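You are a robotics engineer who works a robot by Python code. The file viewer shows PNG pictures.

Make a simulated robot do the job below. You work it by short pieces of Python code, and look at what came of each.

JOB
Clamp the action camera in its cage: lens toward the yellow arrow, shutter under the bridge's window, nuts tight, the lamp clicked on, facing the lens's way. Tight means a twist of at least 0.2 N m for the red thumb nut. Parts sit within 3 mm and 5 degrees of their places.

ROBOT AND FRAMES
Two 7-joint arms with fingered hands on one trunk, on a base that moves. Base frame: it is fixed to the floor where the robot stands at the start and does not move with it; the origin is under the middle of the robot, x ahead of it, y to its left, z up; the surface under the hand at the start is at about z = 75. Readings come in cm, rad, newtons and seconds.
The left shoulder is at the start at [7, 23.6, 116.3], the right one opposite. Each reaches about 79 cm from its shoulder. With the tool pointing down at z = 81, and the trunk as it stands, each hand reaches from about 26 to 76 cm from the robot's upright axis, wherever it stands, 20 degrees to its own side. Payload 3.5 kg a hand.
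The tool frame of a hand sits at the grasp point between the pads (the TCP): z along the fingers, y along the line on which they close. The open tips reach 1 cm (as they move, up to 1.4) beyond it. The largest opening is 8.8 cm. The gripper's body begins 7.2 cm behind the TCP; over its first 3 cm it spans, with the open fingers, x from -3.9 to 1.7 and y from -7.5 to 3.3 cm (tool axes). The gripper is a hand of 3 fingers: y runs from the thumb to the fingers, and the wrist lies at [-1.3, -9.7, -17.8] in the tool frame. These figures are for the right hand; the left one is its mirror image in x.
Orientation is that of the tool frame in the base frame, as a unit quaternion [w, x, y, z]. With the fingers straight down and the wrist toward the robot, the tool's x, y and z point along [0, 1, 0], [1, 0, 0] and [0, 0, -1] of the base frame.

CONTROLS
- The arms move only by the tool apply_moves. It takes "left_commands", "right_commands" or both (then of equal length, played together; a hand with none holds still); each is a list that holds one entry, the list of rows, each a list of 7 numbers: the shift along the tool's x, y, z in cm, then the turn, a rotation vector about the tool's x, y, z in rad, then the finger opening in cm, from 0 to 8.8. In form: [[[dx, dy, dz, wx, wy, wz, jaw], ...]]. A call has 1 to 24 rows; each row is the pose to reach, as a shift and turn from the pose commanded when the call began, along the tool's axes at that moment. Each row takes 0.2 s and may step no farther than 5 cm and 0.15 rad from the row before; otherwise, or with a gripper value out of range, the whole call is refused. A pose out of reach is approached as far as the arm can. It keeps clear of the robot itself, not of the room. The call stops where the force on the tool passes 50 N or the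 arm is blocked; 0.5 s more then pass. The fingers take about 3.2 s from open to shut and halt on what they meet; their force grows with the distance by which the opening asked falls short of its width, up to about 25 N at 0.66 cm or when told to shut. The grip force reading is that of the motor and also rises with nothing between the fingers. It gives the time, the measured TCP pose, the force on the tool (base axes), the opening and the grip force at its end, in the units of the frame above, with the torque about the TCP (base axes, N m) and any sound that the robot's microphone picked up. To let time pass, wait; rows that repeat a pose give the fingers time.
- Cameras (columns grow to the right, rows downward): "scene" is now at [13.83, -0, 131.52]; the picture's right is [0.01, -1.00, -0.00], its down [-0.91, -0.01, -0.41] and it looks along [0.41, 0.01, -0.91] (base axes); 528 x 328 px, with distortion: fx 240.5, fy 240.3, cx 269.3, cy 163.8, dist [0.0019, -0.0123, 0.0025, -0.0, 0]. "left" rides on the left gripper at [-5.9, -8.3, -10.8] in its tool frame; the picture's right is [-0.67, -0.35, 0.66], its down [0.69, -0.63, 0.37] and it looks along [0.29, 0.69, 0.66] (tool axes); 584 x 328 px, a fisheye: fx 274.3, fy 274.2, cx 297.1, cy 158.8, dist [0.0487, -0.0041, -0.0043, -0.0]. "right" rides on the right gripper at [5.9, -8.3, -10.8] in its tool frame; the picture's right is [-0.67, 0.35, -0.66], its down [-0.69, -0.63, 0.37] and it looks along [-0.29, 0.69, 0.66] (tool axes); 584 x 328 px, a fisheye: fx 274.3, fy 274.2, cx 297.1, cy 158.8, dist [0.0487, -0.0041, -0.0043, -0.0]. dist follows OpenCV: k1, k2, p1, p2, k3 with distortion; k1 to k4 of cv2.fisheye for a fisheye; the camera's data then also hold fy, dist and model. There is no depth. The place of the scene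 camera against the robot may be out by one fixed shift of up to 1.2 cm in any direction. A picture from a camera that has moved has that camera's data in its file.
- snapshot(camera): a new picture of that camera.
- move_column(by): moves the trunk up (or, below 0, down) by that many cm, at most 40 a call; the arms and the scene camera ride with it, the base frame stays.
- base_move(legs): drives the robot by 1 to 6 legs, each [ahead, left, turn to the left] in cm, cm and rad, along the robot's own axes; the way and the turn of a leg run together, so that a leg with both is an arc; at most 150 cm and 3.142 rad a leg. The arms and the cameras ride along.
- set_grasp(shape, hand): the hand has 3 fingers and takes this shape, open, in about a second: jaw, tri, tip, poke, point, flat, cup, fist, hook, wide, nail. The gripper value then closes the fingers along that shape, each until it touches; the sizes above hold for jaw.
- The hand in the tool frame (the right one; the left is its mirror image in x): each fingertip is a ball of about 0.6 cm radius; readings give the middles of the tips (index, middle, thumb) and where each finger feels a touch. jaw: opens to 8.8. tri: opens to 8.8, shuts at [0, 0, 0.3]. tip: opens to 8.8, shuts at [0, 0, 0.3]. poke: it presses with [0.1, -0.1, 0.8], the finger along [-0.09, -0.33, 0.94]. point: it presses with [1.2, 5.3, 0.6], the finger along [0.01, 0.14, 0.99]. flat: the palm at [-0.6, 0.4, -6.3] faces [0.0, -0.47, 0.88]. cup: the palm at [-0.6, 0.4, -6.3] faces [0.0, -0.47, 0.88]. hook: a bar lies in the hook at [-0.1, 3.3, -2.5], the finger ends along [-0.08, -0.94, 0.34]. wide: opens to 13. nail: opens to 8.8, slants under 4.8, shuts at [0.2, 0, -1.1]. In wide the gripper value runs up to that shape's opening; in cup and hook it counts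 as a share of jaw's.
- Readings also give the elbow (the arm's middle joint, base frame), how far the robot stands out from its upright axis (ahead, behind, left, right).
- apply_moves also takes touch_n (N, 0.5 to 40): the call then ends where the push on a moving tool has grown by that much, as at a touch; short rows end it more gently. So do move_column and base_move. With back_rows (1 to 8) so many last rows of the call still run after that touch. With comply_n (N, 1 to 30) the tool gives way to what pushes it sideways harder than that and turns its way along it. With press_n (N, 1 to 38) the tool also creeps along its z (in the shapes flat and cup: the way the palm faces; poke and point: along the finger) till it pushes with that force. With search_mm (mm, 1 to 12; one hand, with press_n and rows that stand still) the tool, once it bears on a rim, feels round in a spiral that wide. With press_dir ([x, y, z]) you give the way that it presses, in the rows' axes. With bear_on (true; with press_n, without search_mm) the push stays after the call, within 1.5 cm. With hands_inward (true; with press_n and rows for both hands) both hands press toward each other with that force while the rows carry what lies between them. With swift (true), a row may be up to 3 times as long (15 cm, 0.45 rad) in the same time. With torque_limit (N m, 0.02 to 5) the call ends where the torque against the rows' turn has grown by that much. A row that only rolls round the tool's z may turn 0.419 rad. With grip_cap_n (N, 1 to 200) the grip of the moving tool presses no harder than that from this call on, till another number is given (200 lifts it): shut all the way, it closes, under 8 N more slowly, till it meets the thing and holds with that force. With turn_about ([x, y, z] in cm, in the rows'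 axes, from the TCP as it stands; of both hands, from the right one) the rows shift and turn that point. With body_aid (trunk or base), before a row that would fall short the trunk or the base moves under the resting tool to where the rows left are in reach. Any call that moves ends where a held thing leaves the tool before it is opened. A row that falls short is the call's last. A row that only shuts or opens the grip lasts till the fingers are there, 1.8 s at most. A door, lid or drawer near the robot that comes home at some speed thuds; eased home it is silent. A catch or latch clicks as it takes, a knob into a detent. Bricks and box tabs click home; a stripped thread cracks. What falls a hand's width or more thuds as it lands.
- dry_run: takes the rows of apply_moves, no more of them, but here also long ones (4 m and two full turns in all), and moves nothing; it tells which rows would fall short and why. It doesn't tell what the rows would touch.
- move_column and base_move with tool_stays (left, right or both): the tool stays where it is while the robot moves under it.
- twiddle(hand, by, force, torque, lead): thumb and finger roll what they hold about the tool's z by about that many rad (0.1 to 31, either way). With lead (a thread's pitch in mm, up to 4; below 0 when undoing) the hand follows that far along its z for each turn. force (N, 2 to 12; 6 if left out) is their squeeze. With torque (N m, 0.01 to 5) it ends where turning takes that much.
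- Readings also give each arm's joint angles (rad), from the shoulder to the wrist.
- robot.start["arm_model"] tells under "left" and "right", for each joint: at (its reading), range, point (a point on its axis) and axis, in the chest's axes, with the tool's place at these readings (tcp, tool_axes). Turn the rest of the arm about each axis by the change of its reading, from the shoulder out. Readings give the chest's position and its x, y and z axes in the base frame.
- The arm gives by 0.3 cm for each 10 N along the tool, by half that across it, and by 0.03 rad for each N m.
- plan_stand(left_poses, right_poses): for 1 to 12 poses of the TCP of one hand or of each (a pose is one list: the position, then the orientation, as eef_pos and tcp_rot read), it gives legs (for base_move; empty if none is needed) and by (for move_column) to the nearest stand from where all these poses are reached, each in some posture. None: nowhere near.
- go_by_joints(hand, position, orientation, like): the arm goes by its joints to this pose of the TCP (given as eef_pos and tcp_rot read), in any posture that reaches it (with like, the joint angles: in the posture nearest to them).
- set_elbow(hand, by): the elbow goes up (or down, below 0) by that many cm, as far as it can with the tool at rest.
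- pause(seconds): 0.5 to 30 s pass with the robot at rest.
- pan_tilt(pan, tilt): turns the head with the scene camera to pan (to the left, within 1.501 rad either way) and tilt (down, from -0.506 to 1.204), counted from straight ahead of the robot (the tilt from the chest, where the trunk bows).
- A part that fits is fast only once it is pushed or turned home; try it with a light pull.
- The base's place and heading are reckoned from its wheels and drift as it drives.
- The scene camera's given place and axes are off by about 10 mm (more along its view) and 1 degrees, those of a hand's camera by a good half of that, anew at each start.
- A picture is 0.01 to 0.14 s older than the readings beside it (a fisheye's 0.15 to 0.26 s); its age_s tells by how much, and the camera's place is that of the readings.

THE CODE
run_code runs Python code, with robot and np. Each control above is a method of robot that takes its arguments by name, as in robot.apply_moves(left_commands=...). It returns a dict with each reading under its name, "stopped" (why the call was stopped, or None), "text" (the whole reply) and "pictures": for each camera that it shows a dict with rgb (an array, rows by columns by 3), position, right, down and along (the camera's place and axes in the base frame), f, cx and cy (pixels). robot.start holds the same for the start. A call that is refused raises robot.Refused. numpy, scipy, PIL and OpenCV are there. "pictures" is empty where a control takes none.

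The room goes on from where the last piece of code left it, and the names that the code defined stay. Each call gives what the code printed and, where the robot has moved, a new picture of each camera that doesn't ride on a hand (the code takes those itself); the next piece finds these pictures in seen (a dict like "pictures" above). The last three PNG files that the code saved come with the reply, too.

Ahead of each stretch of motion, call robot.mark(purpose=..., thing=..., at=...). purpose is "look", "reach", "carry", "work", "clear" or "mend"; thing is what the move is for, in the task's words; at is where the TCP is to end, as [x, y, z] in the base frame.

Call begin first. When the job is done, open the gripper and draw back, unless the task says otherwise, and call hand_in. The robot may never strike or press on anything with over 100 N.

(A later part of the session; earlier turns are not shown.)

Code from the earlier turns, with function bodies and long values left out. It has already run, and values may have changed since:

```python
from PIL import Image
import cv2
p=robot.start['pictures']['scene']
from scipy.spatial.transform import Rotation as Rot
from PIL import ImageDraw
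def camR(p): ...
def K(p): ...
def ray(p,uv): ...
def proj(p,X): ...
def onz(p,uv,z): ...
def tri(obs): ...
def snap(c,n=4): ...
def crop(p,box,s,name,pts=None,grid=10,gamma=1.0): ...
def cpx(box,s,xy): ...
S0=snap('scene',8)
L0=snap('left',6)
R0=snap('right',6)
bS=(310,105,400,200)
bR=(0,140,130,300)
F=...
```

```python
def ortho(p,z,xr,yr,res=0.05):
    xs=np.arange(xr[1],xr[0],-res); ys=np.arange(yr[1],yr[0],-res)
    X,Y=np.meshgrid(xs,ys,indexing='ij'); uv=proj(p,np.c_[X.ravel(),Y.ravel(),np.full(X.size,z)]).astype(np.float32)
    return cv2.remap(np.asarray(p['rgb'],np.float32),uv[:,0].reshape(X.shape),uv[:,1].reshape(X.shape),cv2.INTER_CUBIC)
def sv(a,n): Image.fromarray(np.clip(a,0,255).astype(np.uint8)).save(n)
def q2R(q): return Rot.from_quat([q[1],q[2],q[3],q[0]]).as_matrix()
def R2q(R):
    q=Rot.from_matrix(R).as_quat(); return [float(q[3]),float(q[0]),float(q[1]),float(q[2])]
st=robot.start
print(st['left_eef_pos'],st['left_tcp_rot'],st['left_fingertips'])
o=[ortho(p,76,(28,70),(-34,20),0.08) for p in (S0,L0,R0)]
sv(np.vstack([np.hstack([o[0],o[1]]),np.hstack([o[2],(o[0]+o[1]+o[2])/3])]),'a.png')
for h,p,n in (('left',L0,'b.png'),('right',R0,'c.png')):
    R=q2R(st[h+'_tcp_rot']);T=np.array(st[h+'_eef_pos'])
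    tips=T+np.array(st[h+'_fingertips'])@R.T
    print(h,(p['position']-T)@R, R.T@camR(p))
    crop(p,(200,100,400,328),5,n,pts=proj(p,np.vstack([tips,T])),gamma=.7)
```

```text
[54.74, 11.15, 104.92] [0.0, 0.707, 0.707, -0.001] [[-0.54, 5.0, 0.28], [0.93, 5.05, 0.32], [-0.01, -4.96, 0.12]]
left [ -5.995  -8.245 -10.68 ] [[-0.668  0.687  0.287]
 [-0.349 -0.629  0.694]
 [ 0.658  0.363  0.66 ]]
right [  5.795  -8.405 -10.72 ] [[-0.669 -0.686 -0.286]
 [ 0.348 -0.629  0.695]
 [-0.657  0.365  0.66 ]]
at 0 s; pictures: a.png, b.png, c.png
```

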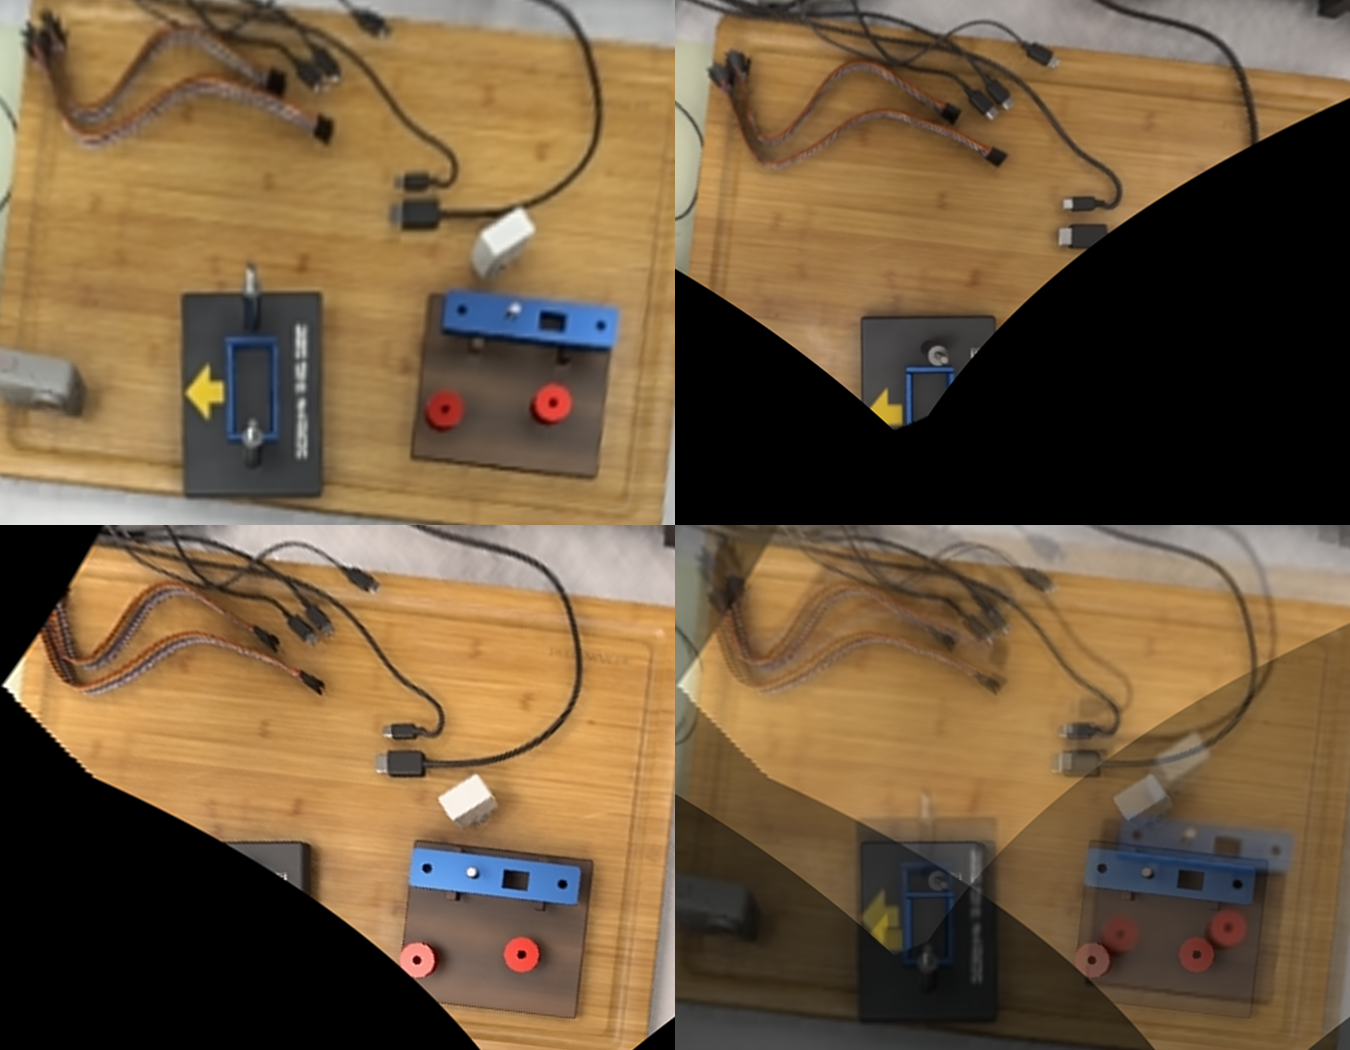

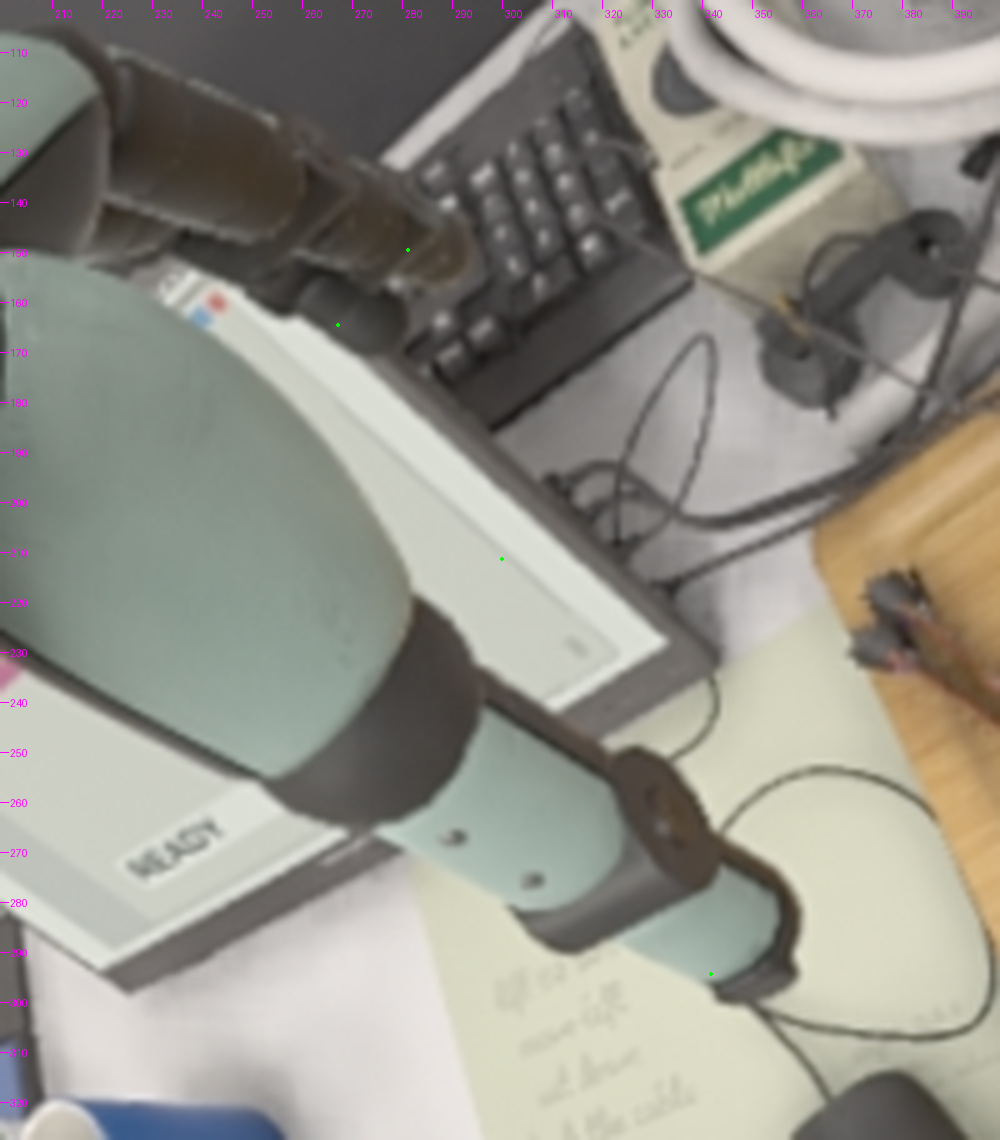

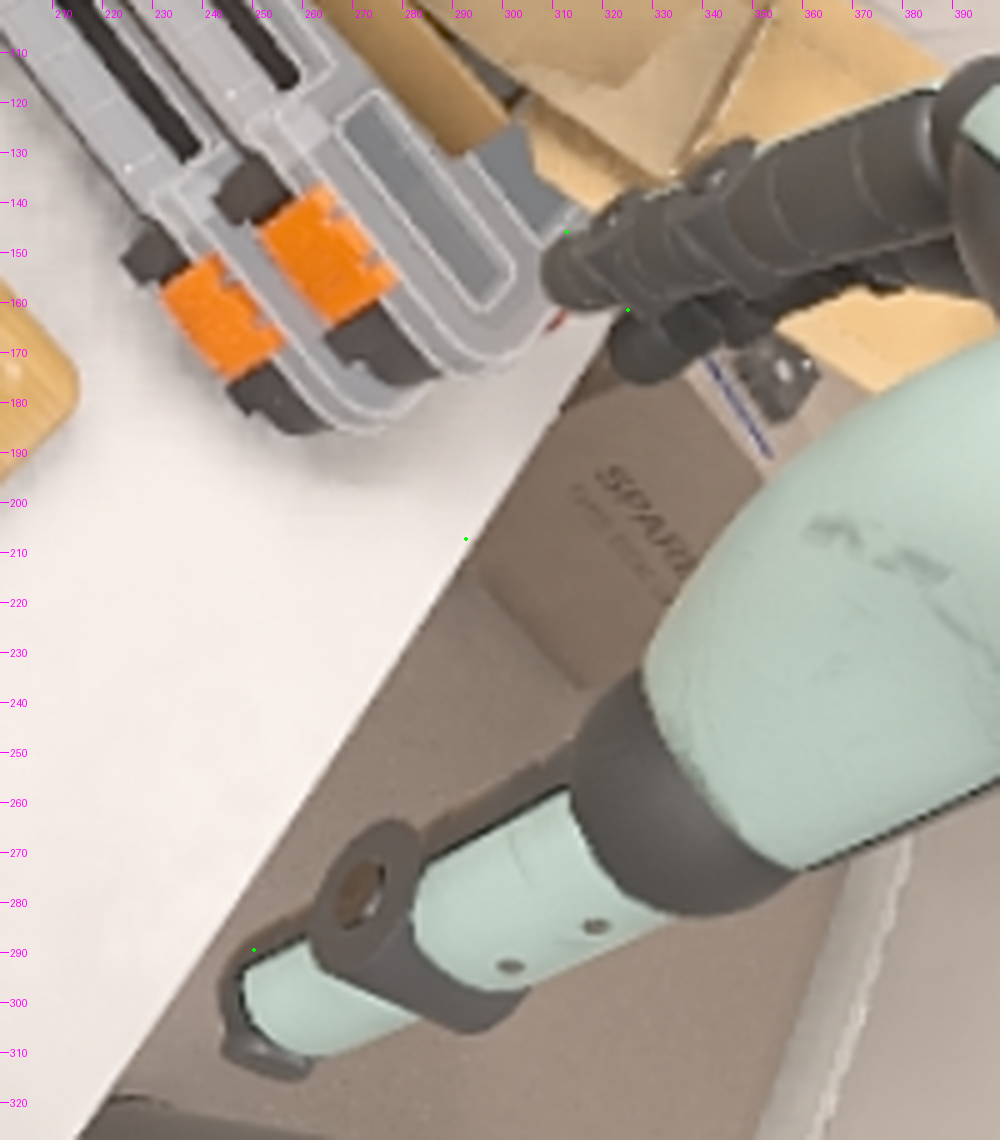

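```python
from scipy.optimize import least_squares
from scipy.sparse import lil_matrix
V={}  # name -> picture dict (raw)
def addv(name,p,cam): 
    p=dict(p);p['cam']=cam;V[name]=p;return p
addv('S0',S0,'scene');addv('L0',L0,'left');addv('R0',R0,'right')
CAL={c:np.zeros(6) for c in('scene','left','right')}; DV={}; ZB=76.
def corr(p,c,d=None):
    R=camR(p); e=c if d is None else c+d
    R2=R@Rot.from_rotvec(e[3:]).as_matrix(); q=dict(p)
    q['position']=np.array(p['position'])+R@e[:3]; q['right'],q['down'],q['along']=R2.T; return q
def C(n): return corr(V[n],CAL[V[n]['cam']],DV.get(n))
XR=(28,70);YR=(-34,20);RES=0.05
def woodmap(p,z):
    o=ortho(p,z,XR,YR,RES); o=np.clip(o,1,255)
    hsv=cv2.cvtColor(o.astype(np.uint8),cv2.COLOR_RGB2HSV)
    m=((hsv[...,0]>=12)&(hsv[...,0]<=24)&(hsv[...,1]>75)&(hsv[...,2]>85)).astype(np.uint8)
    m=cv2.erode(m,np.ones((9,9),np.uint8))
    g=np.log(o[...,1]); mf=m.astype(np.float32)
    lo=cv2.GaussianBlur(g*mf,(0,0),14)/np.maximum(cv2.GaussianBlur(mf,(0,0),14),1e-3)
    h=cv2.GaussianBlur((g-lo)*mf,(0,0),2.5)
    return h.astype(np.float32),m
def w2o(X): return np.array([(YR[1]-X[1])/RES,(XR[1]-X[0])/RES])
def o2w(c,z): return np.array([XR[1]-c[1]*RES,YR[1]-c[0]*RES,z])
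def matchpair(a,b,sr=12,hw=26,thr=0.75,cache={}):
    pa,pb=C(a),C(b)
    ha,ma=woodmap(pa,ZB);hb,mb=woodmap(pb,ZB)
    k=np.ones((2*hw+1,2*hw+1),np.uint8)
    ea=cv2.erode(ma,k,borderValue=0);eb=cv2.erode(mb,k,borderValue=0)
    mm=ea&cv2.dilate(eb,np.ones((sr,sr),np.uint8))
    pts=cv2.goodFeaturesToTrack(ha,40,0.08,30,mask=mm,blockSize=21)
    out=[]
    if pts is None: return out
    for c in pts.reshape(-1,2).astype(int):
        x,y=c
        if x-hw-sr<0 or y-hw-sr<0 or x+hw+sr+1>ha.shape[1] or y+hw+sr+1>ha.shape[0]: continue
        r=cv2.matchTemplate(hb[y-hw-sr:y+hw+sr+1,x-hw-sr:x+hw+sr+1],ha[y-hw:y+hw+1,x-hw:x+hw+1],cv2.TM_CCOEFF_NORMED)
        _,mx,_,(i,j)=cv2.minMaxLoc(r)
        if mx<thr or i in(0,2*sr) or j in (0,2*sr): continue
        di=0.5*(r[j,i-1]-r[j,i+1])/(r[j,i-1]-2*r[j,i]+r[j,i+1]);dj=0.5*(r[j-1,i]-r[j+1,i])/(r[j-1,i]-2*r[j,i]+r[j+1,i])
        c2=np.array([x+i-sr+di,y+j-sr+dj])
        if not eb[int(c2[1]),int(c2[0])]: continue
        out.append((proj(pa,o2w(c,ZB)),proj(pb,o2w(c2,ZB))))
    return out
PM={}   # plane matches
OB={}   # named points: name -> {view:uv}
TIPS=[] # (view, point in world from readings, uv, sigma)
def BA(sv_t=0.04,sv_r=0.0015,verbose=True):
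    global ZB
    cams=list(CAL);vs=list(V)
    x0=np.r_[np.concatenate([CAL[c] for c in cams]),ZB,np.concatenate([DV.get(v,np.zeros(6)) for v in vs])]
    Rr={v:camR(V[v]) for v in vs}
    loc=lambda v,uv: ray(V[v],np.array(uv).reshape(-1,2))@Rr[v]
    pm=[(a,b,loc(a,[m[0] for m in ms]),loc(b,[m[1] for m in ms])) for (a,b),ms in PM.items() if ms]
    ob=[[(v,loc(v,uv)[0]) for v,uv in o.items()] for o in OB.values() if len(o)>1]
    tp=[(v,X,loc(v,uv)[0],s) for v,X,uv,s in TIPS]
    def f(x,parts=False):
        z=x[18];P={};Q={}
        E=np.array([x[6*cams.index(V[v]['cam']):][:6] for v in vs])+x[19:].reshape(-1,6)
        Ms=Rot.from_rotvec(E[:,3:]).as_matrix()
        for i,v in enumerate(vs): P[v]=V[v]['position']+Rr[v]@E[i,:3];Q[v]=Rr[v]@Ms[i]
        r1=[np.zeros(0)]
        for a,b,da,db in pm:
            A=da@Q[a].T;B=db@Q[b].T;ta=(z-P[a][2])/A[:,2];tb=(z-P[b][2])/B[:,2]
            s=np.hypot(ta/A[:,2],tb/B[:,2])/270*0.3
            r1.append((((P[a]+A*ta[:,None])-(P[b]+B*tb[:,None]))[:,:2]/s[:,None]).ravel())
        r2=[np.zeros(0)]
        for o in ob:
            D=np.array([Q[v]@d for v,d in o]);O=np.array([P[v] for v,d in o])
            M=np.eye(3)-D[:,:,None]*D[:,None,:]
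            X=np.linalg.solve(M.sum(0),np.einsum('nij,nj->i',M,O))
            w=1/np.linalg.norm(X-O,axis=1)
            X=np.linalg.solve((M*w[:,None,None]**2).sum(0),np.einsum('nij,nj->i',M*w[:,None,None]**2,O))
            r2.append((np.einsum('nij,nj->ni',M,X-O)*w[:,None]*270/0.4).ravel())
        r3=[np.zeros(0)]
        for v,X,d,s in tp:
            u=X-P[v];u/=np.linalg.norm(u); r3.append((u-Q[v]@d)*274/s)
        pr=np.r_[x[:6]/np.r_[[1.]*3,[.017]*3],x[6:12]/np.r_[[.4]*3,[.009]*3],x[12:18]/np.r_[[.4]*3,[.009]*3],(x[19:].reshape(-1,6)/np.r_[[sv_t]*3,[sv_r]*3]).ravel()]
        rs=[np.concatenate(r1),np.concatenate(r2),np.concatenate(r3),pr]
        if parts: return rs
        rb=lambda r: np.sign(r)*np.sqrt(4*np.log1p(r*r/4))
        return np.concatenate([rb(rs[0]),rb(rs[1]),rs[2],rs[3]])
    s=least_squares(f,x0,x_scale=np.r_[([1]*3+[.02]*3)*3,1,([1]*3+[.02]*3)*len(vs)],max_nfev=40)
    x=s.x;sd=np.sqrt(np.diag(np.linalg.inv(s.jac.T@s.jac)))
    for i,c in enumerate(cams):
        CAL[c]=x[6*i:6*i+6]
        if verbose: print(c,CAL[c][:3],np.degrees(CAL[c][3:]),'sd',sd[6*i:6*i+3],np.degrees(sd[6*i+3:6*i+6]))
    ZB=x[18]
    for i,v in enumerate(vs): DV[v]=x[19+6*i:25+6*i]
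    if verbose: print('ZB',ZB,sd[18],'rms',[(len(r),round(float(np.sqrt(np.mean(r**2))),2),round(float(np.median(abs(r))),2)) for r in f(x,True) if len(r)])
def PT(k): return tri([(C(v),np.array(uv,float)) for v,uv in OB[k].items()])
for k,(a,b) in F.items(): OB[k]={'S0':cpx(bS,11,a),'R0':cpx(bR,7,b)}
for pr in (('L0','R0'),('L0','S0'),('R0','S0')):
    PM[pr]=matchpair(*pr,sr=60); print(pr,len(PM[pr]))
BA()
for pr in (('L0','R0'),('L0','S0'),('R0','S0')):
    PM[pr]=matchpair(*pr,sr=12); print(pr,len(PM[pr]))
BA()
for k in OB: print(k,*PT(k))
sv(np.hstack([woodmap(C(v),ZB)[0]*1500+128 for v in V]),'a.png')
```

```text
('L0', 'R0') 8
('L0', 'S0') 11
('R0', 'S0') 10
scene [0.298 0.196 1.393] [-0.914 -0.419  0.12 ] sd [0.472 0.493 0.438] [0.339 0.339 0.317]
left [-0.284  0.148 -0.234] [ 0.034 -0.028 -0.028] sd [0.338 0.339 0.337] [0.37  0.435 0.316]
right [0.105 0.09  0.162] [-0.112  0.216 -0.2  ] sd [0.35  0.355 0.309] [0.335 0.331 0.282]
ZB 75.34443846296448 0.7691171436719203 rms [(58, 4.22, 0.2), (90, 0.19, 0.11), (36, 0.37, 0.07)]
('L0', 'R0') 11
('L0', 'S0') 14
('R0', 'S0') 19
scene [0.152 0.402 1.563] [-0.587 -0.267  0.229] sd [0.435 0.45  0.421] [0.262 0.29  0.311]
left [-0.306  0.102 -0.256] [ 0.148  0.019 -0.007] sd [0.334 0.336 0.332] [0.361 0.425 0.296]
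right [0.099 0.094 0.166] [-0.045  0.23  -0.104] sd [0.347 0.353 0.303] [0.314 0.304 0.264]
ZB 75.55098352950125 0.7379294691938852 rms [(88, 0.31, 0.14), (90, 0.18, 0.1), (36, 0.37, 0.07)]
holeA [ 42.331 -15.397  78.719] [array([0., 0.]), array([ 0., -0.])]
holeB [ 41.123 -25.537  78.738] [array([0., 0.]), array([ 0. , -0.1])]
stud [ 41.916 -18.953  79.567] [array([0.1, 0.1]), array([ 0.1, -0.3])]
nut1 [ 35.429 -14.386  77.948] [array([0., 0.]), array([ 0., -0.])]
nut2 [ 35.85  -22.375  78.003] [array([-0.1, -0.1]), array([-0. ,  0.1])]
trayNR [ 30.86  -26.37   76.391] [array([-0.1, -0.1]), array([0. , 0.3])]
trayFL [ 44.928 -13.64   76.139] [array([-0., -0.]), array([-0.,  0.])]
lampT1 [ 49.128 -19.312  79.643] [array([0., 0.]), array([ 0. , -0.1])]
lampT2 [ 47.582 -20.435  79.492] [array([-0.1, -0.2]), array([-0.1,  0.3])]
lampT3 [ 45.716 -17.562  79.558] [array([0.1, 0.1]), array([ 0.1, -0.3])]
lampT4 [ 47.35  -16.475  79.521] [array([0. , 0.1]), array([ 0. , -0.2])]
brFL [ 43.85  -14.404  78.625] [array([-0.1, -0.1]), array([-0.1,  0.2])]
brNL [ 41.085 -14.043  78.484] [array([0., 0.]), array([ 0., -0.])]
brNR [ 39.615 -26.648  78.635] [array([-0.1, -0.1]), array([-0. ,  0.1])]
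brFR [ 42.319 -26.896  78.745] [array([0., 0.]), array([ 0. , -0.1])]
at 0 s; pictures: none, as the robot has not moved
```

```python
def tipw(r,h): return np.array(r[h+'_eef_pos'])+np.array(r[h+'_fingertips'])@q2R(r[h+'_tcp_rot']).T
tl=tipw(st,'left');tr=tipw(st,'right')
TIPS[:]=[('L0',tl[0],(287,149.5),3),('L0',tl[1],(273,163.5),3),('R0',tr[0],(315.5,154),3),('R0',tr[1],(329,168.5),3)]
bA=(180,125,310,205);bL=(500,215,584,328)
OB['plFL']={'S0':cpx(bA,11,(785,144)),'L0':cpx(bL,9,(158,648))}
OB['postF']={'S0':cpx(bA,11,(1014,76)),'L0':cpx(bL,9,(650,503))}
OB['frFL']={'S0':cpx(bA,11,(926,272)),'L0':cpx(bL,9,(506,688))}
OB['frFR']={'S0':cpx(bA,11,(1105,272)),'L0':cpx(bL,9,(715,495))}
BA()
for k in ('plFL','postF','frFL','frFR','holeA','holeB','nut1','nut2','lampT1','lampT3'): print(k,*PT(k))
s=C('S0')
for z in (79,79.5,80): print(z,onz(s,cpx(bA,11,[(135,297),(405,343),(370,440),(98,395)]),z))
print(onz(s,cpx(bA,11,[(412,515),(440,425),(165,478)]),ZB))
print(onz(s,cpx(bA,11,[(926,272),(1105,272),(1108,598),(924,598)]),PT('frFL')[0][2]))
print(onz(s,cpx(bA,11,[(1014,76),(1014,546)]),PT('postF')[0][2]))
def Rdown(yaw):
    a=np.radians(yaw); y=np.array([np.cos(a),np.sin(a),0]);z=np.array([0,0,-1.]);return np.c_[np.cross(y,z),y,z]
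def pose(p,yaw): return [float(v) for v in p]+R2q(Rdown(yaw))
print(robot.plan_stand(left_poses=[pose([37,17,78],-8),pose([37,17,90],-8),pose([38,0,78],-90),pose([38,0,90],-90)],
 right_poses=[pose([42,-20,78],-7),pose([38,0,81],90),pose([38,0,90],90),pose([35,-14,77],30),pose([33,0,82],45),pose([43,0,82],45),pose([47,-18,78],122),pose([36,0,84],0)]))
```

```text
scene [ 0.248 -0.032  1.952] [-0.565 -0.408  0.123] sd [0.345 0.295 0.227] [0.256 0.26  0.267]
left [-0.389  0.073 -0.282] [ 0.075  0.05  -0.074] sd [0.181 0.166 0.323] [0.342 0.397 0.232]
right [-0.21  -0.403  0.185] [ 0.075  0.179 -0.133] sd [0.166 0.158 0.295] [0.298 0.279 0.199]
ZB 76.35713819279324 0.5155074068176684 rms [(88, 0.3, 0.15), (114, 0.27, 0.11), (12, 0.21, 0.12), (36, 0.46, 0.1)]
plFL [44.493  5.237 78.043] [array([ 0.2, -0. ]), array([-0.3,  0.3])]
postF [42.237  0.08  84.706] [array([ 0.1, -0. ]), array([-0.2,  0.2])]
frFL [40.955  1.963 78.693] [array([ 0.2, -0. ]), array([-0.3,  0.3])]
frFR [40.91  -1.779 78.776] [array([-0.4,  0.1]), array([ 0.5, -0.7])]
holeA [ 42.43  -15.053  79.475] [array([0., 0.]), array([ 0., -0.])]
holeB [ 41.265 -25.004  79.488] [array([0., 0.]), array([ 0. , -0.1])]
nut1 [ 35.655 -14.076  78.717] [array([-0., -0.]), array([-0.,  0.])]
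nut2 [ 36.084 -21.913  78.767] [array([-0.1, -0.1]), array([-0. ,  0.2])]
lampT1 [ 49.109 -18.879  80.38 ] [array([0., 0.]), array([ 0. , -0.1])]
lampT3 [ 45.756 -17.169  80.298] [array([0.1, 0.1]), array([ 0.1, -0.3])]
79 [[40.039 19.019 79.   ]
 [38.987 13.074 79.   ]
 [36.722 13.574 79.   ]
 [37.712 19.465 79.   ]]
79.5 [[39.789 18.829 79.5  ]
 [38.747 12.943 79.5  ]
 [36.505 13.438 79.5  ]
 [37.485 19.271 79.5  ]]
80 [[39.539 18.64  80.   ]
 [38.508 12.812 80.   ]
 [36.287 13.302 80.   ]
 [37.258 19.077 80.   ]]
[[36.094 13.178 76.357]
 [38.246 12.78  76.357]
 [36.92  18.708 76.357]]
[[40.944  2.008 78.693]
 [40.981 -1.871 78.693]
 [33.466 -1.906 78.693]
 [33.425  1.868 78.693]]
[[42.229  0.107 84.706]
 [32.244  0.002 84.706]]
{'stopped': None, 'text': 'legs: [[0.0, 0.0, 0.262]]\nby: 0.0', 'legs': [[0.0, 0.0, 0.262]], 'by': 0.0, 'pictures': {}}
at 0 s; pictures: scene
```

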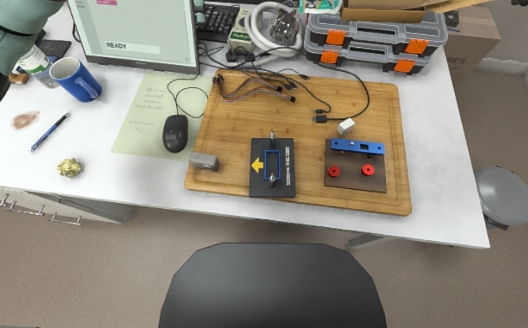

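```python
LAST=dict(robot.start)
def cur(h): return np.array(LAST[h+'_eef_pos'],float),q2R(LAST[h+'_tcp_rot'])
def yawof(R): return np.degrees(np.arctan2(R[1,1],R[0,1]))
def row(h,p,R,jaw):
    p0,R0_=cur(h); return [float(v) for v in np.r_[R0_.T@(np.array(p)-p0),Rot.from_matrix(R0_.T@R).as_rotvec(),jaw]]
def dry(h,wps):
    r=robot.dry_run(**{h+'_commands':[[row(h,p,Rdown(y) if np.isscalar(y) else y,5) for p,y in wps]]}); print(h,r['text'])
dry('left',[([37,16,90],-10),([37,16,78],-10),([37,16,90],-10),([37,0,90],-90),([37,0,80],-90)])
dry('right',[([42,-20,90],-7),([42,-20,78],-7),([42,-20,90],-7),([37,0,90],90),([37,0,82],90)])
dry('right',[([36,-14,90],30),([36,-14,77],30),([36,-22,77],30),([32,0,90],45),([32,0,83],45),([42,0,83],45),([42,0,83],0),([32,0,83],0),([32,0,83],90)])
dry('right',[([47,-18,90],122),([47,-18,79],122),([47,-18,90],122),([36,0,90],0),([36,0,84],0)])
for h,pp in (('left',pose([37,17,78],-8)),('left',pose([37,17,90],-8)),('left',pose([38,0,78],-90)),('right',pose([42,-20,78],-7)),('right',pose([38,0,81],90)),('right',pose([47,-18,78],122)),('right',pose([36,0,84],0)),('right',pose([36,0,84],-90)),('right',pose([36,0,84],90)),('right',pose([47,-18,78],212)),('left',pose([47,-18,78],32)),('left',pose([47,-18,78],-58)),('left',pose([36,0,84],-180))):
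    print(h,np.round(pp,2),robot.plan_stand(**{h+'_poses':[pp]})['text'].replace('\n',' '))
```

```text
left every row is in reach
left fingertips at the last pose, as now bent (base frame): [[36.3, -4.8, 79.9], [37.7, -4.9, 79.8], [36.8, 5.1, 80.0]]
right every row is in reach
right fingertips at the last pose, as now bent (base frame): [[36.3, 4.9, 81.9], [37.7, 5.0, 81.8], [36.8, -5.0, 82.0]]
right every row is in reach
right fingertips at the last pose, as now bent (base frame): [[31.3, 4.9, 82.9], [32.7, 5.0, 82.8], [31.8, -5.0, 83.0]]
right every row is in reach
right fingertips at the last pose, as now bent (base frame): [[40.7, 0.5, 83.9], [40.8, -0.9, 83.8], [30.8, 0.0, 84.0]]
left [37.   17.   78.    0.    0.75  0.66  0.  ] legs: [] by: 0.0
left [37.   17.   90.    0.    0.75  0.66  0.  ] legs: [] by: 0.0
left [38.  0. 78.  0.  1.  0.  0.] legs: [] by: 0.0
right [ 42.   -20.    78.     0.     0.75   0.66   0.  ] legs: [] by: 0.0
right [38.  0. 81.  0.  0.  1.  0.] legs: [] by: 0.0
right [ 47.   -18.    78.     0.    -0.28   0.96   0.  ] legs: [] by: -10.0
right [36.    0.   84.    0.    0.71  0.71  0.  ] legs: [] by: 0.0
right [36.  0. 84.  0.  1.  0.  0.] legs: [] by: 0.0
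right [36.  0. 84.  0.  0.  1.  0.] legs: [] by: 0.0
right [ 47.   -18.    78.     0.     0.87  -0.48   0.  ] legs: [] by: -10.0
left [ 47.   -18.    78.     0.     0.48   0.87   0.  ] legs: [[7.5, -7.5, 0.0]] by: -10.0
left [ 47.   -18.    78.     0.     0.96   0.28   0.  ] legs: [] by: -10.0
left [36.    0.   84.    0.    0.71 -0.71  0.  ] legs: [] by: -10.0
at 0 s; pictures: scene
```

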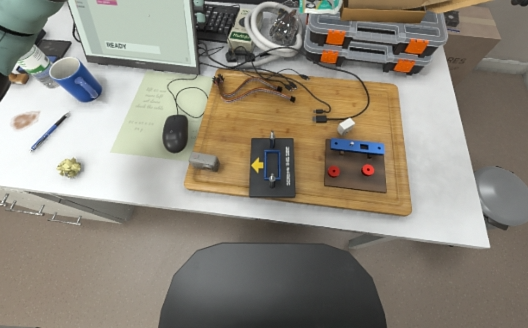

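```python
from scipy.interpolate import PchipInterpolator
JAW={'left':8.8,'right':8.8}
def show(r,hs):
    print('t',r.get('time'),'stopped:',r['stopped'])
    for h in hs:
        R=q2R(r[h+'_tcp_rot'])
        print(h,r[h+'_eef_pos'],'yaw %.1f'%yawof(R),'z',R[:,2],'F',r[h+'_ft_force'],'T',r[h+'_ft_torque'],'open',r[h+'_opening'],'grip',r[h+'_finger_force'],'tips',r[h+'_fingertips'])
    known=('time','left_eef','right_eef','left_tcp','right_tcp','left_ft','right_ft','left_open','right_open','left_finger_f','right_finger_f','left_fingertips','right_fingertips','left_joint','right_joint','left_elbow','right_elbow','left_shape','right_shape','trunk','robot x','stands','chest','head')
    for l in r['text'].split('\n'):
        if not l.startswith(known): print('  >',l)
def upd(r):
    LAST.update({k:v for k,v in r.items() if k!='pictures'}); return r
def path(h,wps,jaw=None,v=3.0,w=0.11,n=None,ease=True):
    # wps: list of (pos, yaw or R)
    p0,R0_=cur(h); j0=JAW[h]; j1=j0 if jaw is None else jaw
    P=[np.zeros(6)]+[np.array(row(h,p,Rdown(y) if np.isscalar(y) else y,0)[:6]) for p,y in wps]
    P=np.array(P); d=np.diff(P,axis=0)
    L=np.maximum(np.maximum(np.linalg.norm(d[:,:3],axis=1)/v,np.linalg.norm(d[:,3:],axis=1)/w),1e-3)
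    s=np.r_[0,np.cumsum(L)]; f=PchipInterpolator(s,P)
    N=n or int(min(24,max(2,np.ceil(s[-1]*(1.15 if ease else 1)))))
    while True:
        u=np.arange(1,N+1)/N
        if ease: u=0.55*u+0.45*(3*u*u-2*u**3)
        Q=f(u*s[-1]); dq=np.diff(np.vstack([np.zeros(6),Q]),axis=0)
        if (np.linalg.norm(dq[:,:3],axis=1).max()<4.9 and np.linalg.norm(dq[:,3:],axis=1).max()<0.147) or N>=24 or n: break
        N+=1
    return [[float(a) for a in q]+[float(j1)] for q in Q]
def go(h,wps,jaw=None,v=3.0,w=0.11,n=None,ease=True,**kw):
    rows=path(h,wps,jaw,v,w,n,ease)
    r=upd(robot.apply_moves(**{h+'_commands':[rows]},**kw)); JAW[h]=rows[-1][6]; show(r,[h]); return r
def raw(h,rows,**kw):
    rows=[[float(a) for a in q] for q in rows]
    r=upd(robot.apply_moves(**{h+'_commands':[rows]},**kw)); JAW[h]=rows[-1][6]; show(r,[h]); return r
import time
def view(name,cam,n=4):
    time.sleep(0.35)
    p=addv(name,snap(cam,n),cam)
    if cam!='scene':
        T,R=cur(cam);p['T']=T;p['R']=R;p['tips']=np.array(LAST[cam+'_fingertips'])
        print(name,'cam in tool',(p['position']-T)@R)
    else: print(name,p['position'],p['along'])
    return p
robot.mark(purpose='reach',thing='action camera',at=[40,15,94])
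r=go('left',[([40,15,94],-10)],jaw=5.5)
print(r['pictures'].keys())
view('L1','left');crop(V['L1'],(0,0,584,328),2.5,'a.png',grid=20)
```

```text
t 2.8 stopped: None
left [39.77, 15.19, 94.05] yaw -10.0 z [ 0.004  0.001 -1.   ] F [0.3, 0.5, 0.2] T [-0.01, 0.02, -0.01] open 5.59 grip 0.1 tips [[-0.45, 3.33, 0.41], [0.85, 3.38, 0.33], [-0.04, -3.4, 0.35]]
  > left joints allow a turn about the tool's z of: [2.793, -0.524]
dict_keys([])
L1 cam in tool [ -5.891  -8.043 -10.954]
at 3 s; pictures: scene, a.png
```

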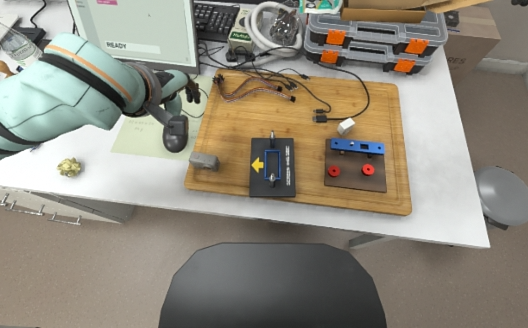

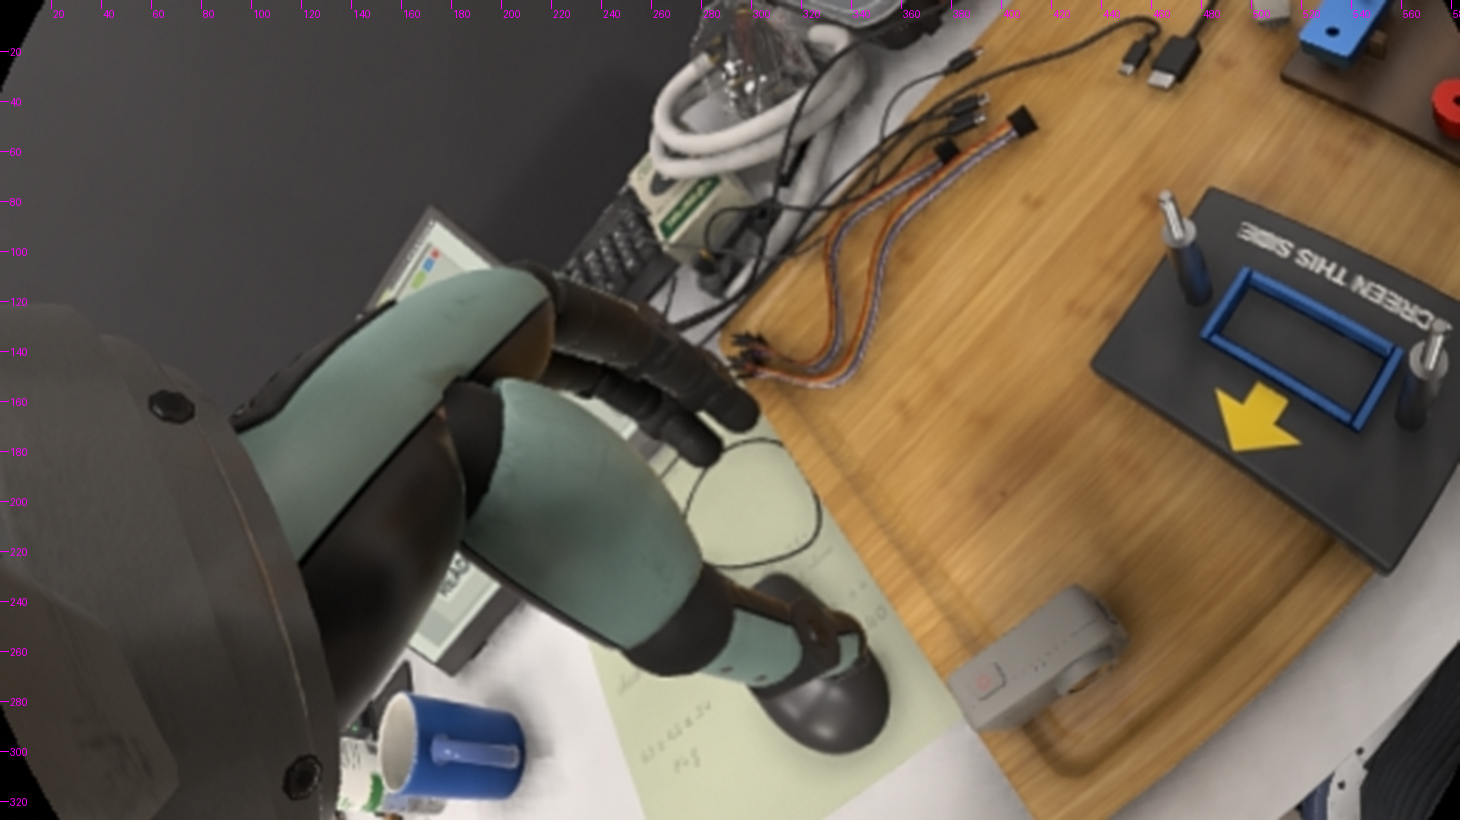

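```python
print(V['L1']['position'],V['L1']['R'].T@camR(V['L1']))
view('L1','left',6);view('S1','scene',6)
print(V['L1']['position'],V['L1']['R'].T@camR(V['L1']))
print(r['text'])
rr=robot.snapshot(camera='right');print(rr.keys(),rr['pictures']['right']['position'])
crop(V['L1'],(365,220,465,305),12,'a.png',gamma=.8)
crop(V['L1'],(425,60,584,240),7,'b.png',gamma=.7)
crop(V['S1'],(130,50,230,180),8,'c.png',pts=proj(corr(V['S1'],CAL['scene']),tipw(r,'left')))
```

```text
[ 30.78  10.77 104.96] [[-0.669  0.686  0.285]
 [-0.349 -0.629  0.694]
 [ 0.656  0.365  0.661]]
L1 cam in tool [ -5.891  -8.043 -10.954]
S1 [ 13.77   0.04 131.49] [ 0.412  0.008 -0.911]
[ 30.78  10.77 104.96] [[-0.669  0.686  0.285]
 [-0.349 -0.629  0.694]
 [ 0.656  0.365  0.661]]
time: 2.8
left_eef_pos: [39.77, 15.19, 94.05]
left_tcp_rot: [0.001, 0.766, 0.643, 0.002]
left_ft_force: [0.3, 0.5, 0.2]
left_ft_torque: [-0.01, 0.02, -0.01]
left_opening: 5.59
left_finger_force: 0.1
left_shape: jaw
left_fingertips: [[-0.45, 3.33, 0.41], [0.85, 3.38, 0.33], [-0.04, -3.4, 0.35]]
left_joint angles: [0.801, 0.965, -0.684, 2.475, 1.384, -2.063, 1.834]
left_elbow: [24.39, 45.12, 103.06]
right_eef_pos: [44.22, -34.52, 109.14]
right_tcp_rot: [-0.001, 0.707, 0.707, -0.001]
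right_ft_force: [0.0, 0.4, 0.1]
right_ft_torque: [-0.02, 0.03, -0.03]
right_opening: 8.77
right_finger_force: 0.2
right_shape: jaw
right_fingertips: [[0.56, 4.94, 0.11], [-0.89, 5.0, 0.3], [0.04, -4.98, 0.08]]
right_joint angles: [0.586, 1.635, -0.051, 2.161, 1.899, -1.634, 1.264]
right_elbow: [12.82, -52.98, 118.69]
left joints allow a turn about the tool's z of: [2.793, -0.524]
trunk travel left (down, up): [-23.3, 22.2]
robot x, y, heading: [0.2, -0.24, -0.003]
stands out: [50.6, 23.0, 52.0, 59.9]
chest position: [1.12, -0.07, 115.62]
chest axes: [[0.9911, 0.0001, -0.1331], [0.0, 1.0, 0.0006], [0.1331, -0.0006, 0.9911]]
head pan, tilt: [0.014, 1.012]
dict_keys(['stopped', 'text', 'taken', 'pictures']) [ 35.85 -28.74 119.89]
at 3 s; pictures: a.png, b.png, c.png
```

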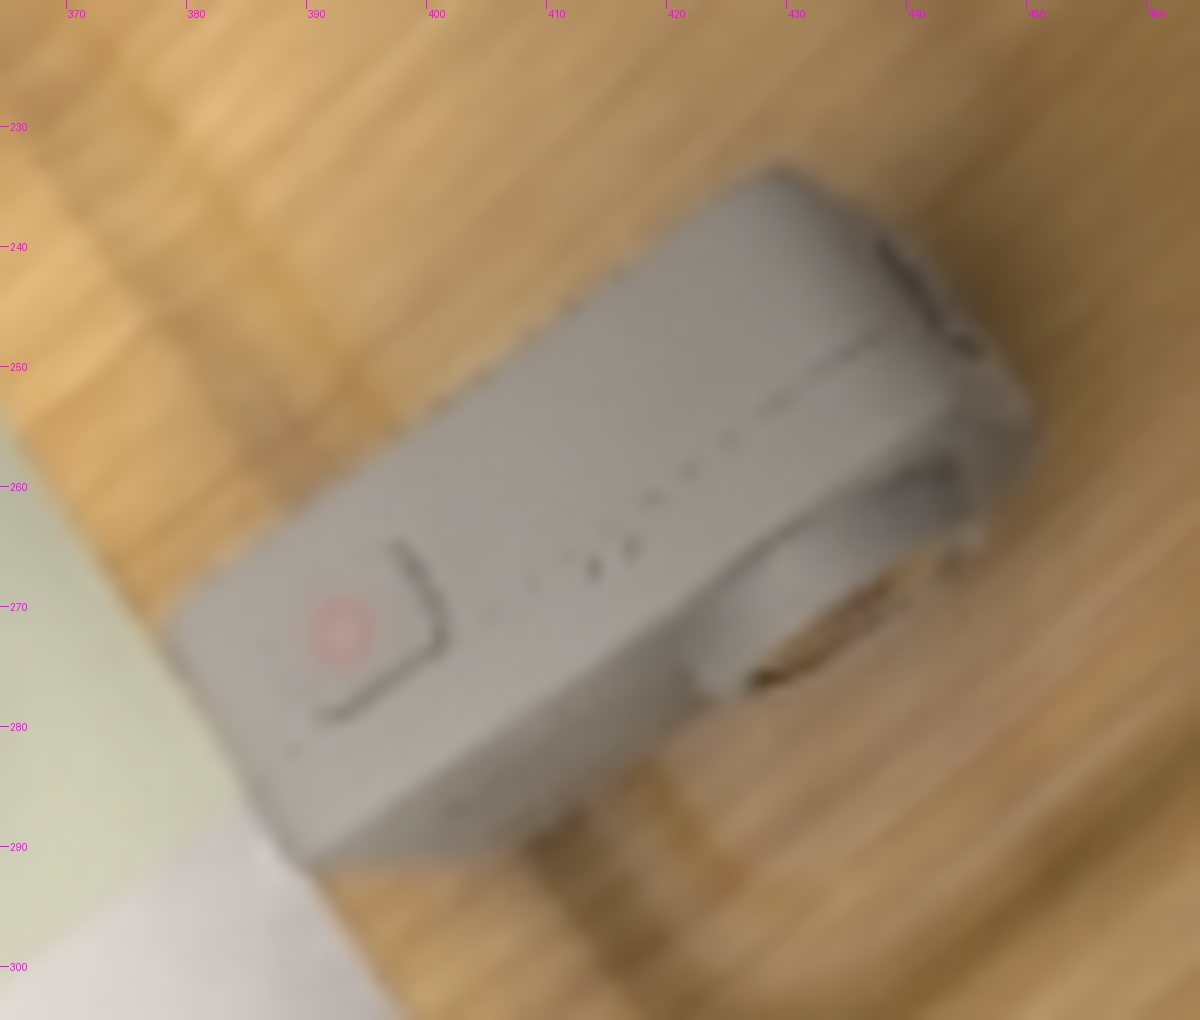

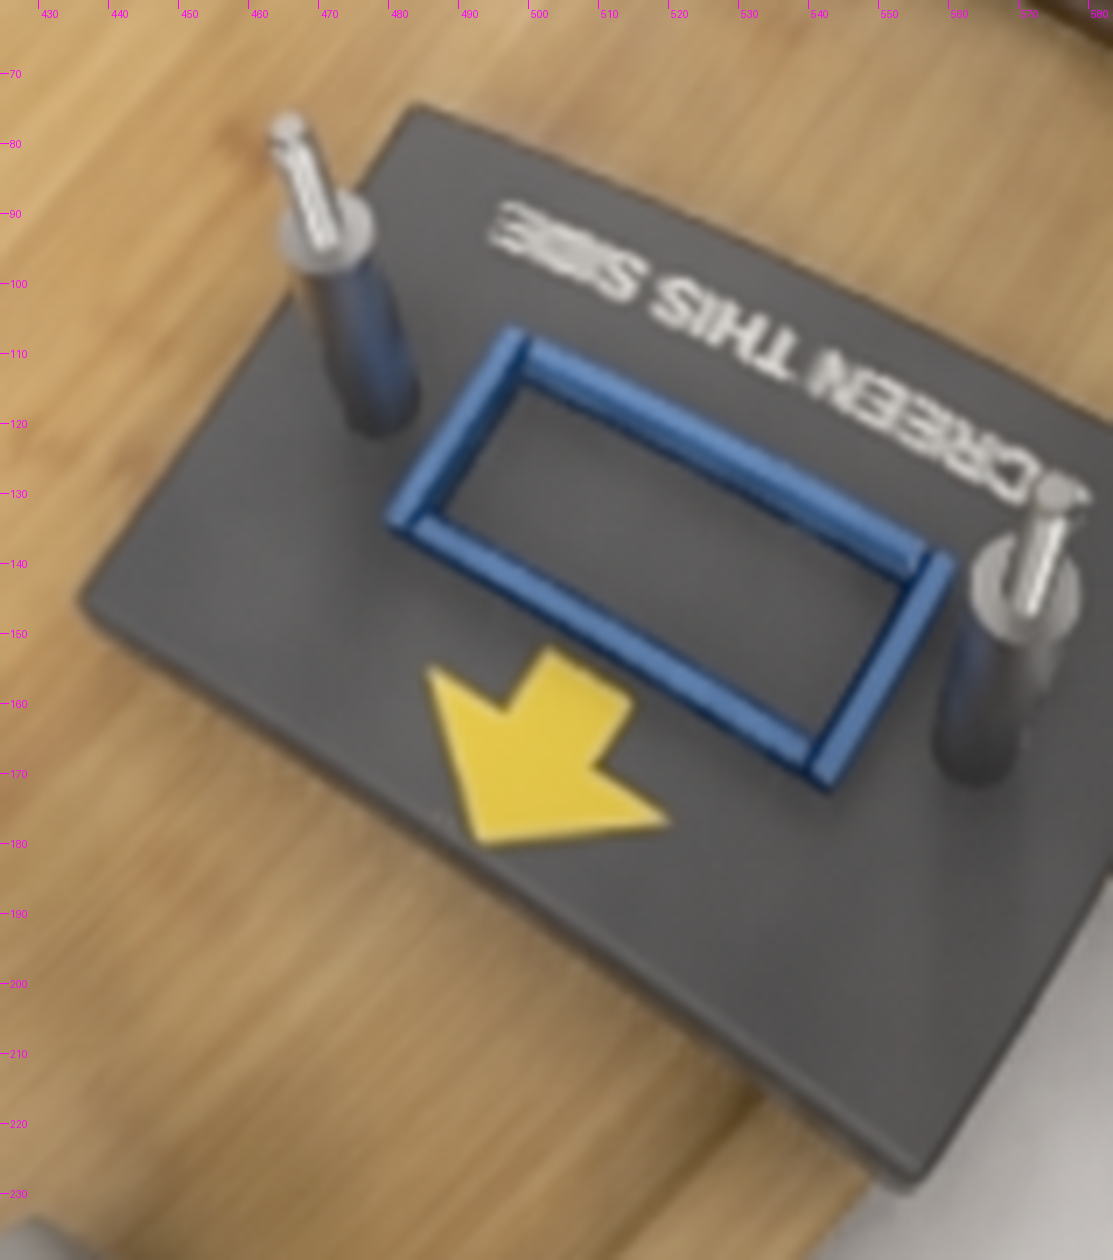

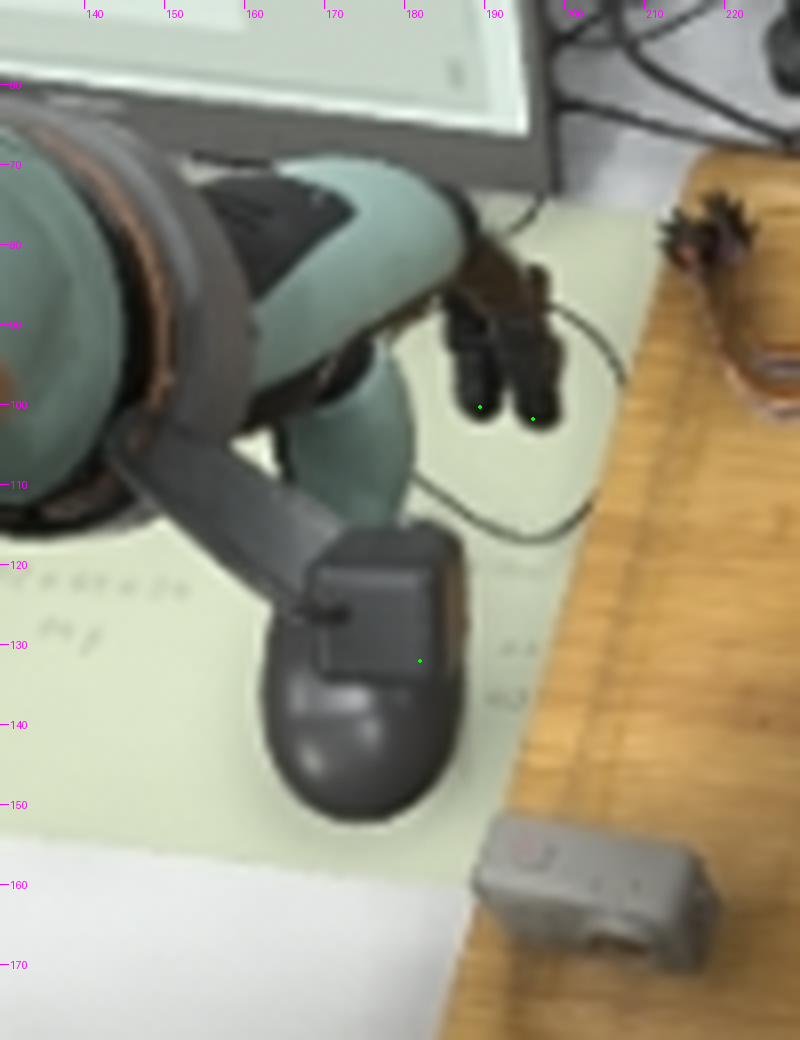

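```python
def shift(a,b,box):
    A=np.asarray(a['rgb'],np.float32).mean(2)[box[1]:box[3],box[0]:box[2]];B=np.asarray(b['rgb'],np.float32).mean(2)[box[1]:box[3],box[0]:box[2]]
    return cv2.findTransformECC(A,B,np.eye(2,3,dtype=np.float32),cv2.MOTION_TRANSLATION)[1][:,2]
print(shift(V['S0'],V['S1'],(230,90,410,215)), proj(V['S1'],[40,-10,76])-proj(V['S0'],[40,-10,76]))
S1=V.pop('S1')
b1=(425,60,584,240);b2=(365,220,465,305)
def ob(k,v,box,s,xy): OB.setdefault(k,{})[v]=cpx(box,s,xy)
ob('plFL','L1',b1,7,(76,598));ob('postF','L1',b1,7,(287,127));ob('frFL','L1',b1,7,(384,516));ob('frFR','L1',b1,7,(510,323))
ob('frNR','L1',b1,7,(957,561));ob('frNL','L1',b1,7,(830,789));ob('frNR','S0',bA,11,(1108,598));ob('frNL','S0',bA,11,(924,598))
ob('postN','L1',b1,7,(1053,491));ob('postN','S0',bA,11,(1014,546))
ob('shF','L1',b1,7,(326,229));ob('shF','L0',bL,9,(612,510));ob('shN','L1',b1,7,(1025,586));ob('shN','S0',bA,11,(1014,591))
ob('arF','L1',b1,7,(426,662));ob('arF','L0',bL,9,(488,852));ob('arF','S0',bA,11,(866,348))
ob('arT','L1',b1,7,(478,845));ob('arT','S0',bA,11,(778,442));ob('arN','L1',b1,7,(676,823));ob('arN','S0',bA,11,(860,536))
ob('shut','L1',b2,12,(342,634));ob('shut','S0',bA,11,(172,342))
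for pr in (('L1','L0'),('L1','S0'),('L1','R0')):
    PM[pr]=matchpair(*pr,sr=20); print(pr,len(PM[pr]))
BA(sv_t=0.08)
for k in OB: print(k,*PT(k))
print(DV)
```

```text
[ 0.082 -0.057] [ 0.091 -0.203]
('L1', 'L0') 17
('L1', 'S0') 23
('L1', 'R0') 8
scene [ 0.157 -0.264  1.941] [-0.652 -0.313  0.285] sd [0.288 0.238 0.22 ] [0.205 0.221 0.225]
left [-0.198  0.09  -0.504] [ 0.266 -0.102  0.034] sd [0.151 0.155 0.249] [0.21  0.207 0.17 ]
right [-0.244 -0.48   0.059] [-0.031  0.148 -0.004] sd [0.17  0.156 0.264] [0.256 0.24  0.172]
ZB 76.76948983451248 0.30204573234927207 rms [(184, 0.65, 0.21), (183, 0.3, 0.1), (12, 0.18, 0.15), (42, 0.51, 0.16)]
holeA [ 42.341 -14.978  79.847] [array([0., 0.]), array([ 0., -0.])]
holeB [ 41.154 -24.863  79.865] [array([0., 0.]), array([ 0. , -0.1])]
stud [ 41.934 -18.447  80.672] [array([0.1, 0.1]), array([ 0.1, -0.3])]
nut1 [ 35.613 -13.988  79.096] [array([0., 0.]), array([ 0., -0.])]
nut2 [ 36.017 -21.778  79.147] [array([-0.1, -0.1]), array([-0. ,  0.2])]
trayNR [ 31.15  -25.668  77.575] [array([-0.1, -0.1]), array([0. , 0.3])]
trayFL [ 44.871 -13.261  77.332] [array([-0., -0.]), array([-0.,  0.])]
lampT1 [ 48.963 -18.8    80.743] [array([0., 0.]), array([ 0. , -0.1])]
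lampT2 [ 47.455 -19.893  80.597] [array([-0.1, -0.2]), array([-0.1,  0.3])]
lampT3 [ 45.639 -17.091  80.662] [array([0.1, 0.2]), array([ 0.1, -0.3])]
lampT4 [ 47.233 -16.032  80.625] [array([0. , 0.1]), array([ 0. , -0.2])]
brFL [ 43.822 -14.01   79.755] [array([-0.1, -0.1]), array([-0. ,  0.2])]
brNL [ 41.127 -13.656  79.618] [array([0., 0.]), array([ 0., -0.])]
brNR [ 39.683 -25.944  79.765] [array([-0.1, -0.1]), array([-0. ,  0.1])]
brFR [ 42.317 -26.188  79.872] [array([0., 0.]), array([ 0. , -0.1])]
plFL [44.428  5.172 78.458] [array([ 0.2, -0. ]), array([-0.3,  0.3]), array([-0., -0.])]
postF [42.172  0.064 85.198] [array([ 0.1, -0.3]), array([-0.1,  0.2]), array([0.4, 0.4])]
frFL [40.878  1.91  79.091] [array([0.3, 0.1]), array([0. , 0.4]), array([-0.8, -0. ])]
frFR [40.86  -1.771 79.066] [array([-0.4,  0.3]), array([ 0.2, -0.6]), array([-0.1, -0.6])]
frNR [33.55  -1.875 78.782] [array([-0.2, -0.4]), array([-0.1,  0.1])]
frNL [33.454  1.876 79.033] [array([-0. , -0.1]), array([-0.,  0.])]
postN [32.205  0.019 85.244] [array([0., 0.]), array([ 0., -0.])]
shF [42.161  0.058 82.993] [array([-0.1,  0.1]), array([ 0.1, -0. ])]
shN [32.183  0.013 82.995] [array([0.1, 0.2]), array([ 0. , -0.1])]
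arF [39.283  3.244 78.576] [array([-0.4, -0.3]), array([-0. ,  0.1]), array([0. , 0.2])]
arT [37.064  5.037 78.7  ] [array([0., 0.]), array([ 0., -0.])]
arN [35.012  3.25  78.537] [array([0., 0.]), array([ 0., -0.])]
shut [37.98  17.18  81.523] [array([ 0., -0.]), array([-0.,  0.])]
{'S0': array([ 0.001, -0.002,  0.012, -0.   , -0.   ,  0.   ]), 'L0': array([-0.079, -0.009, -0.043,  0.   , -0.   , -0.   ]), 'R0': array([-0.01 , -0.019,  0.002, -0.   ,  0.   , -0.   ]), 'L1': array([0.071, 0.013, 0.023, 0.   , 0.   , 0.   ])}
at 3 s; pictures: none, as the robot has not moved
```

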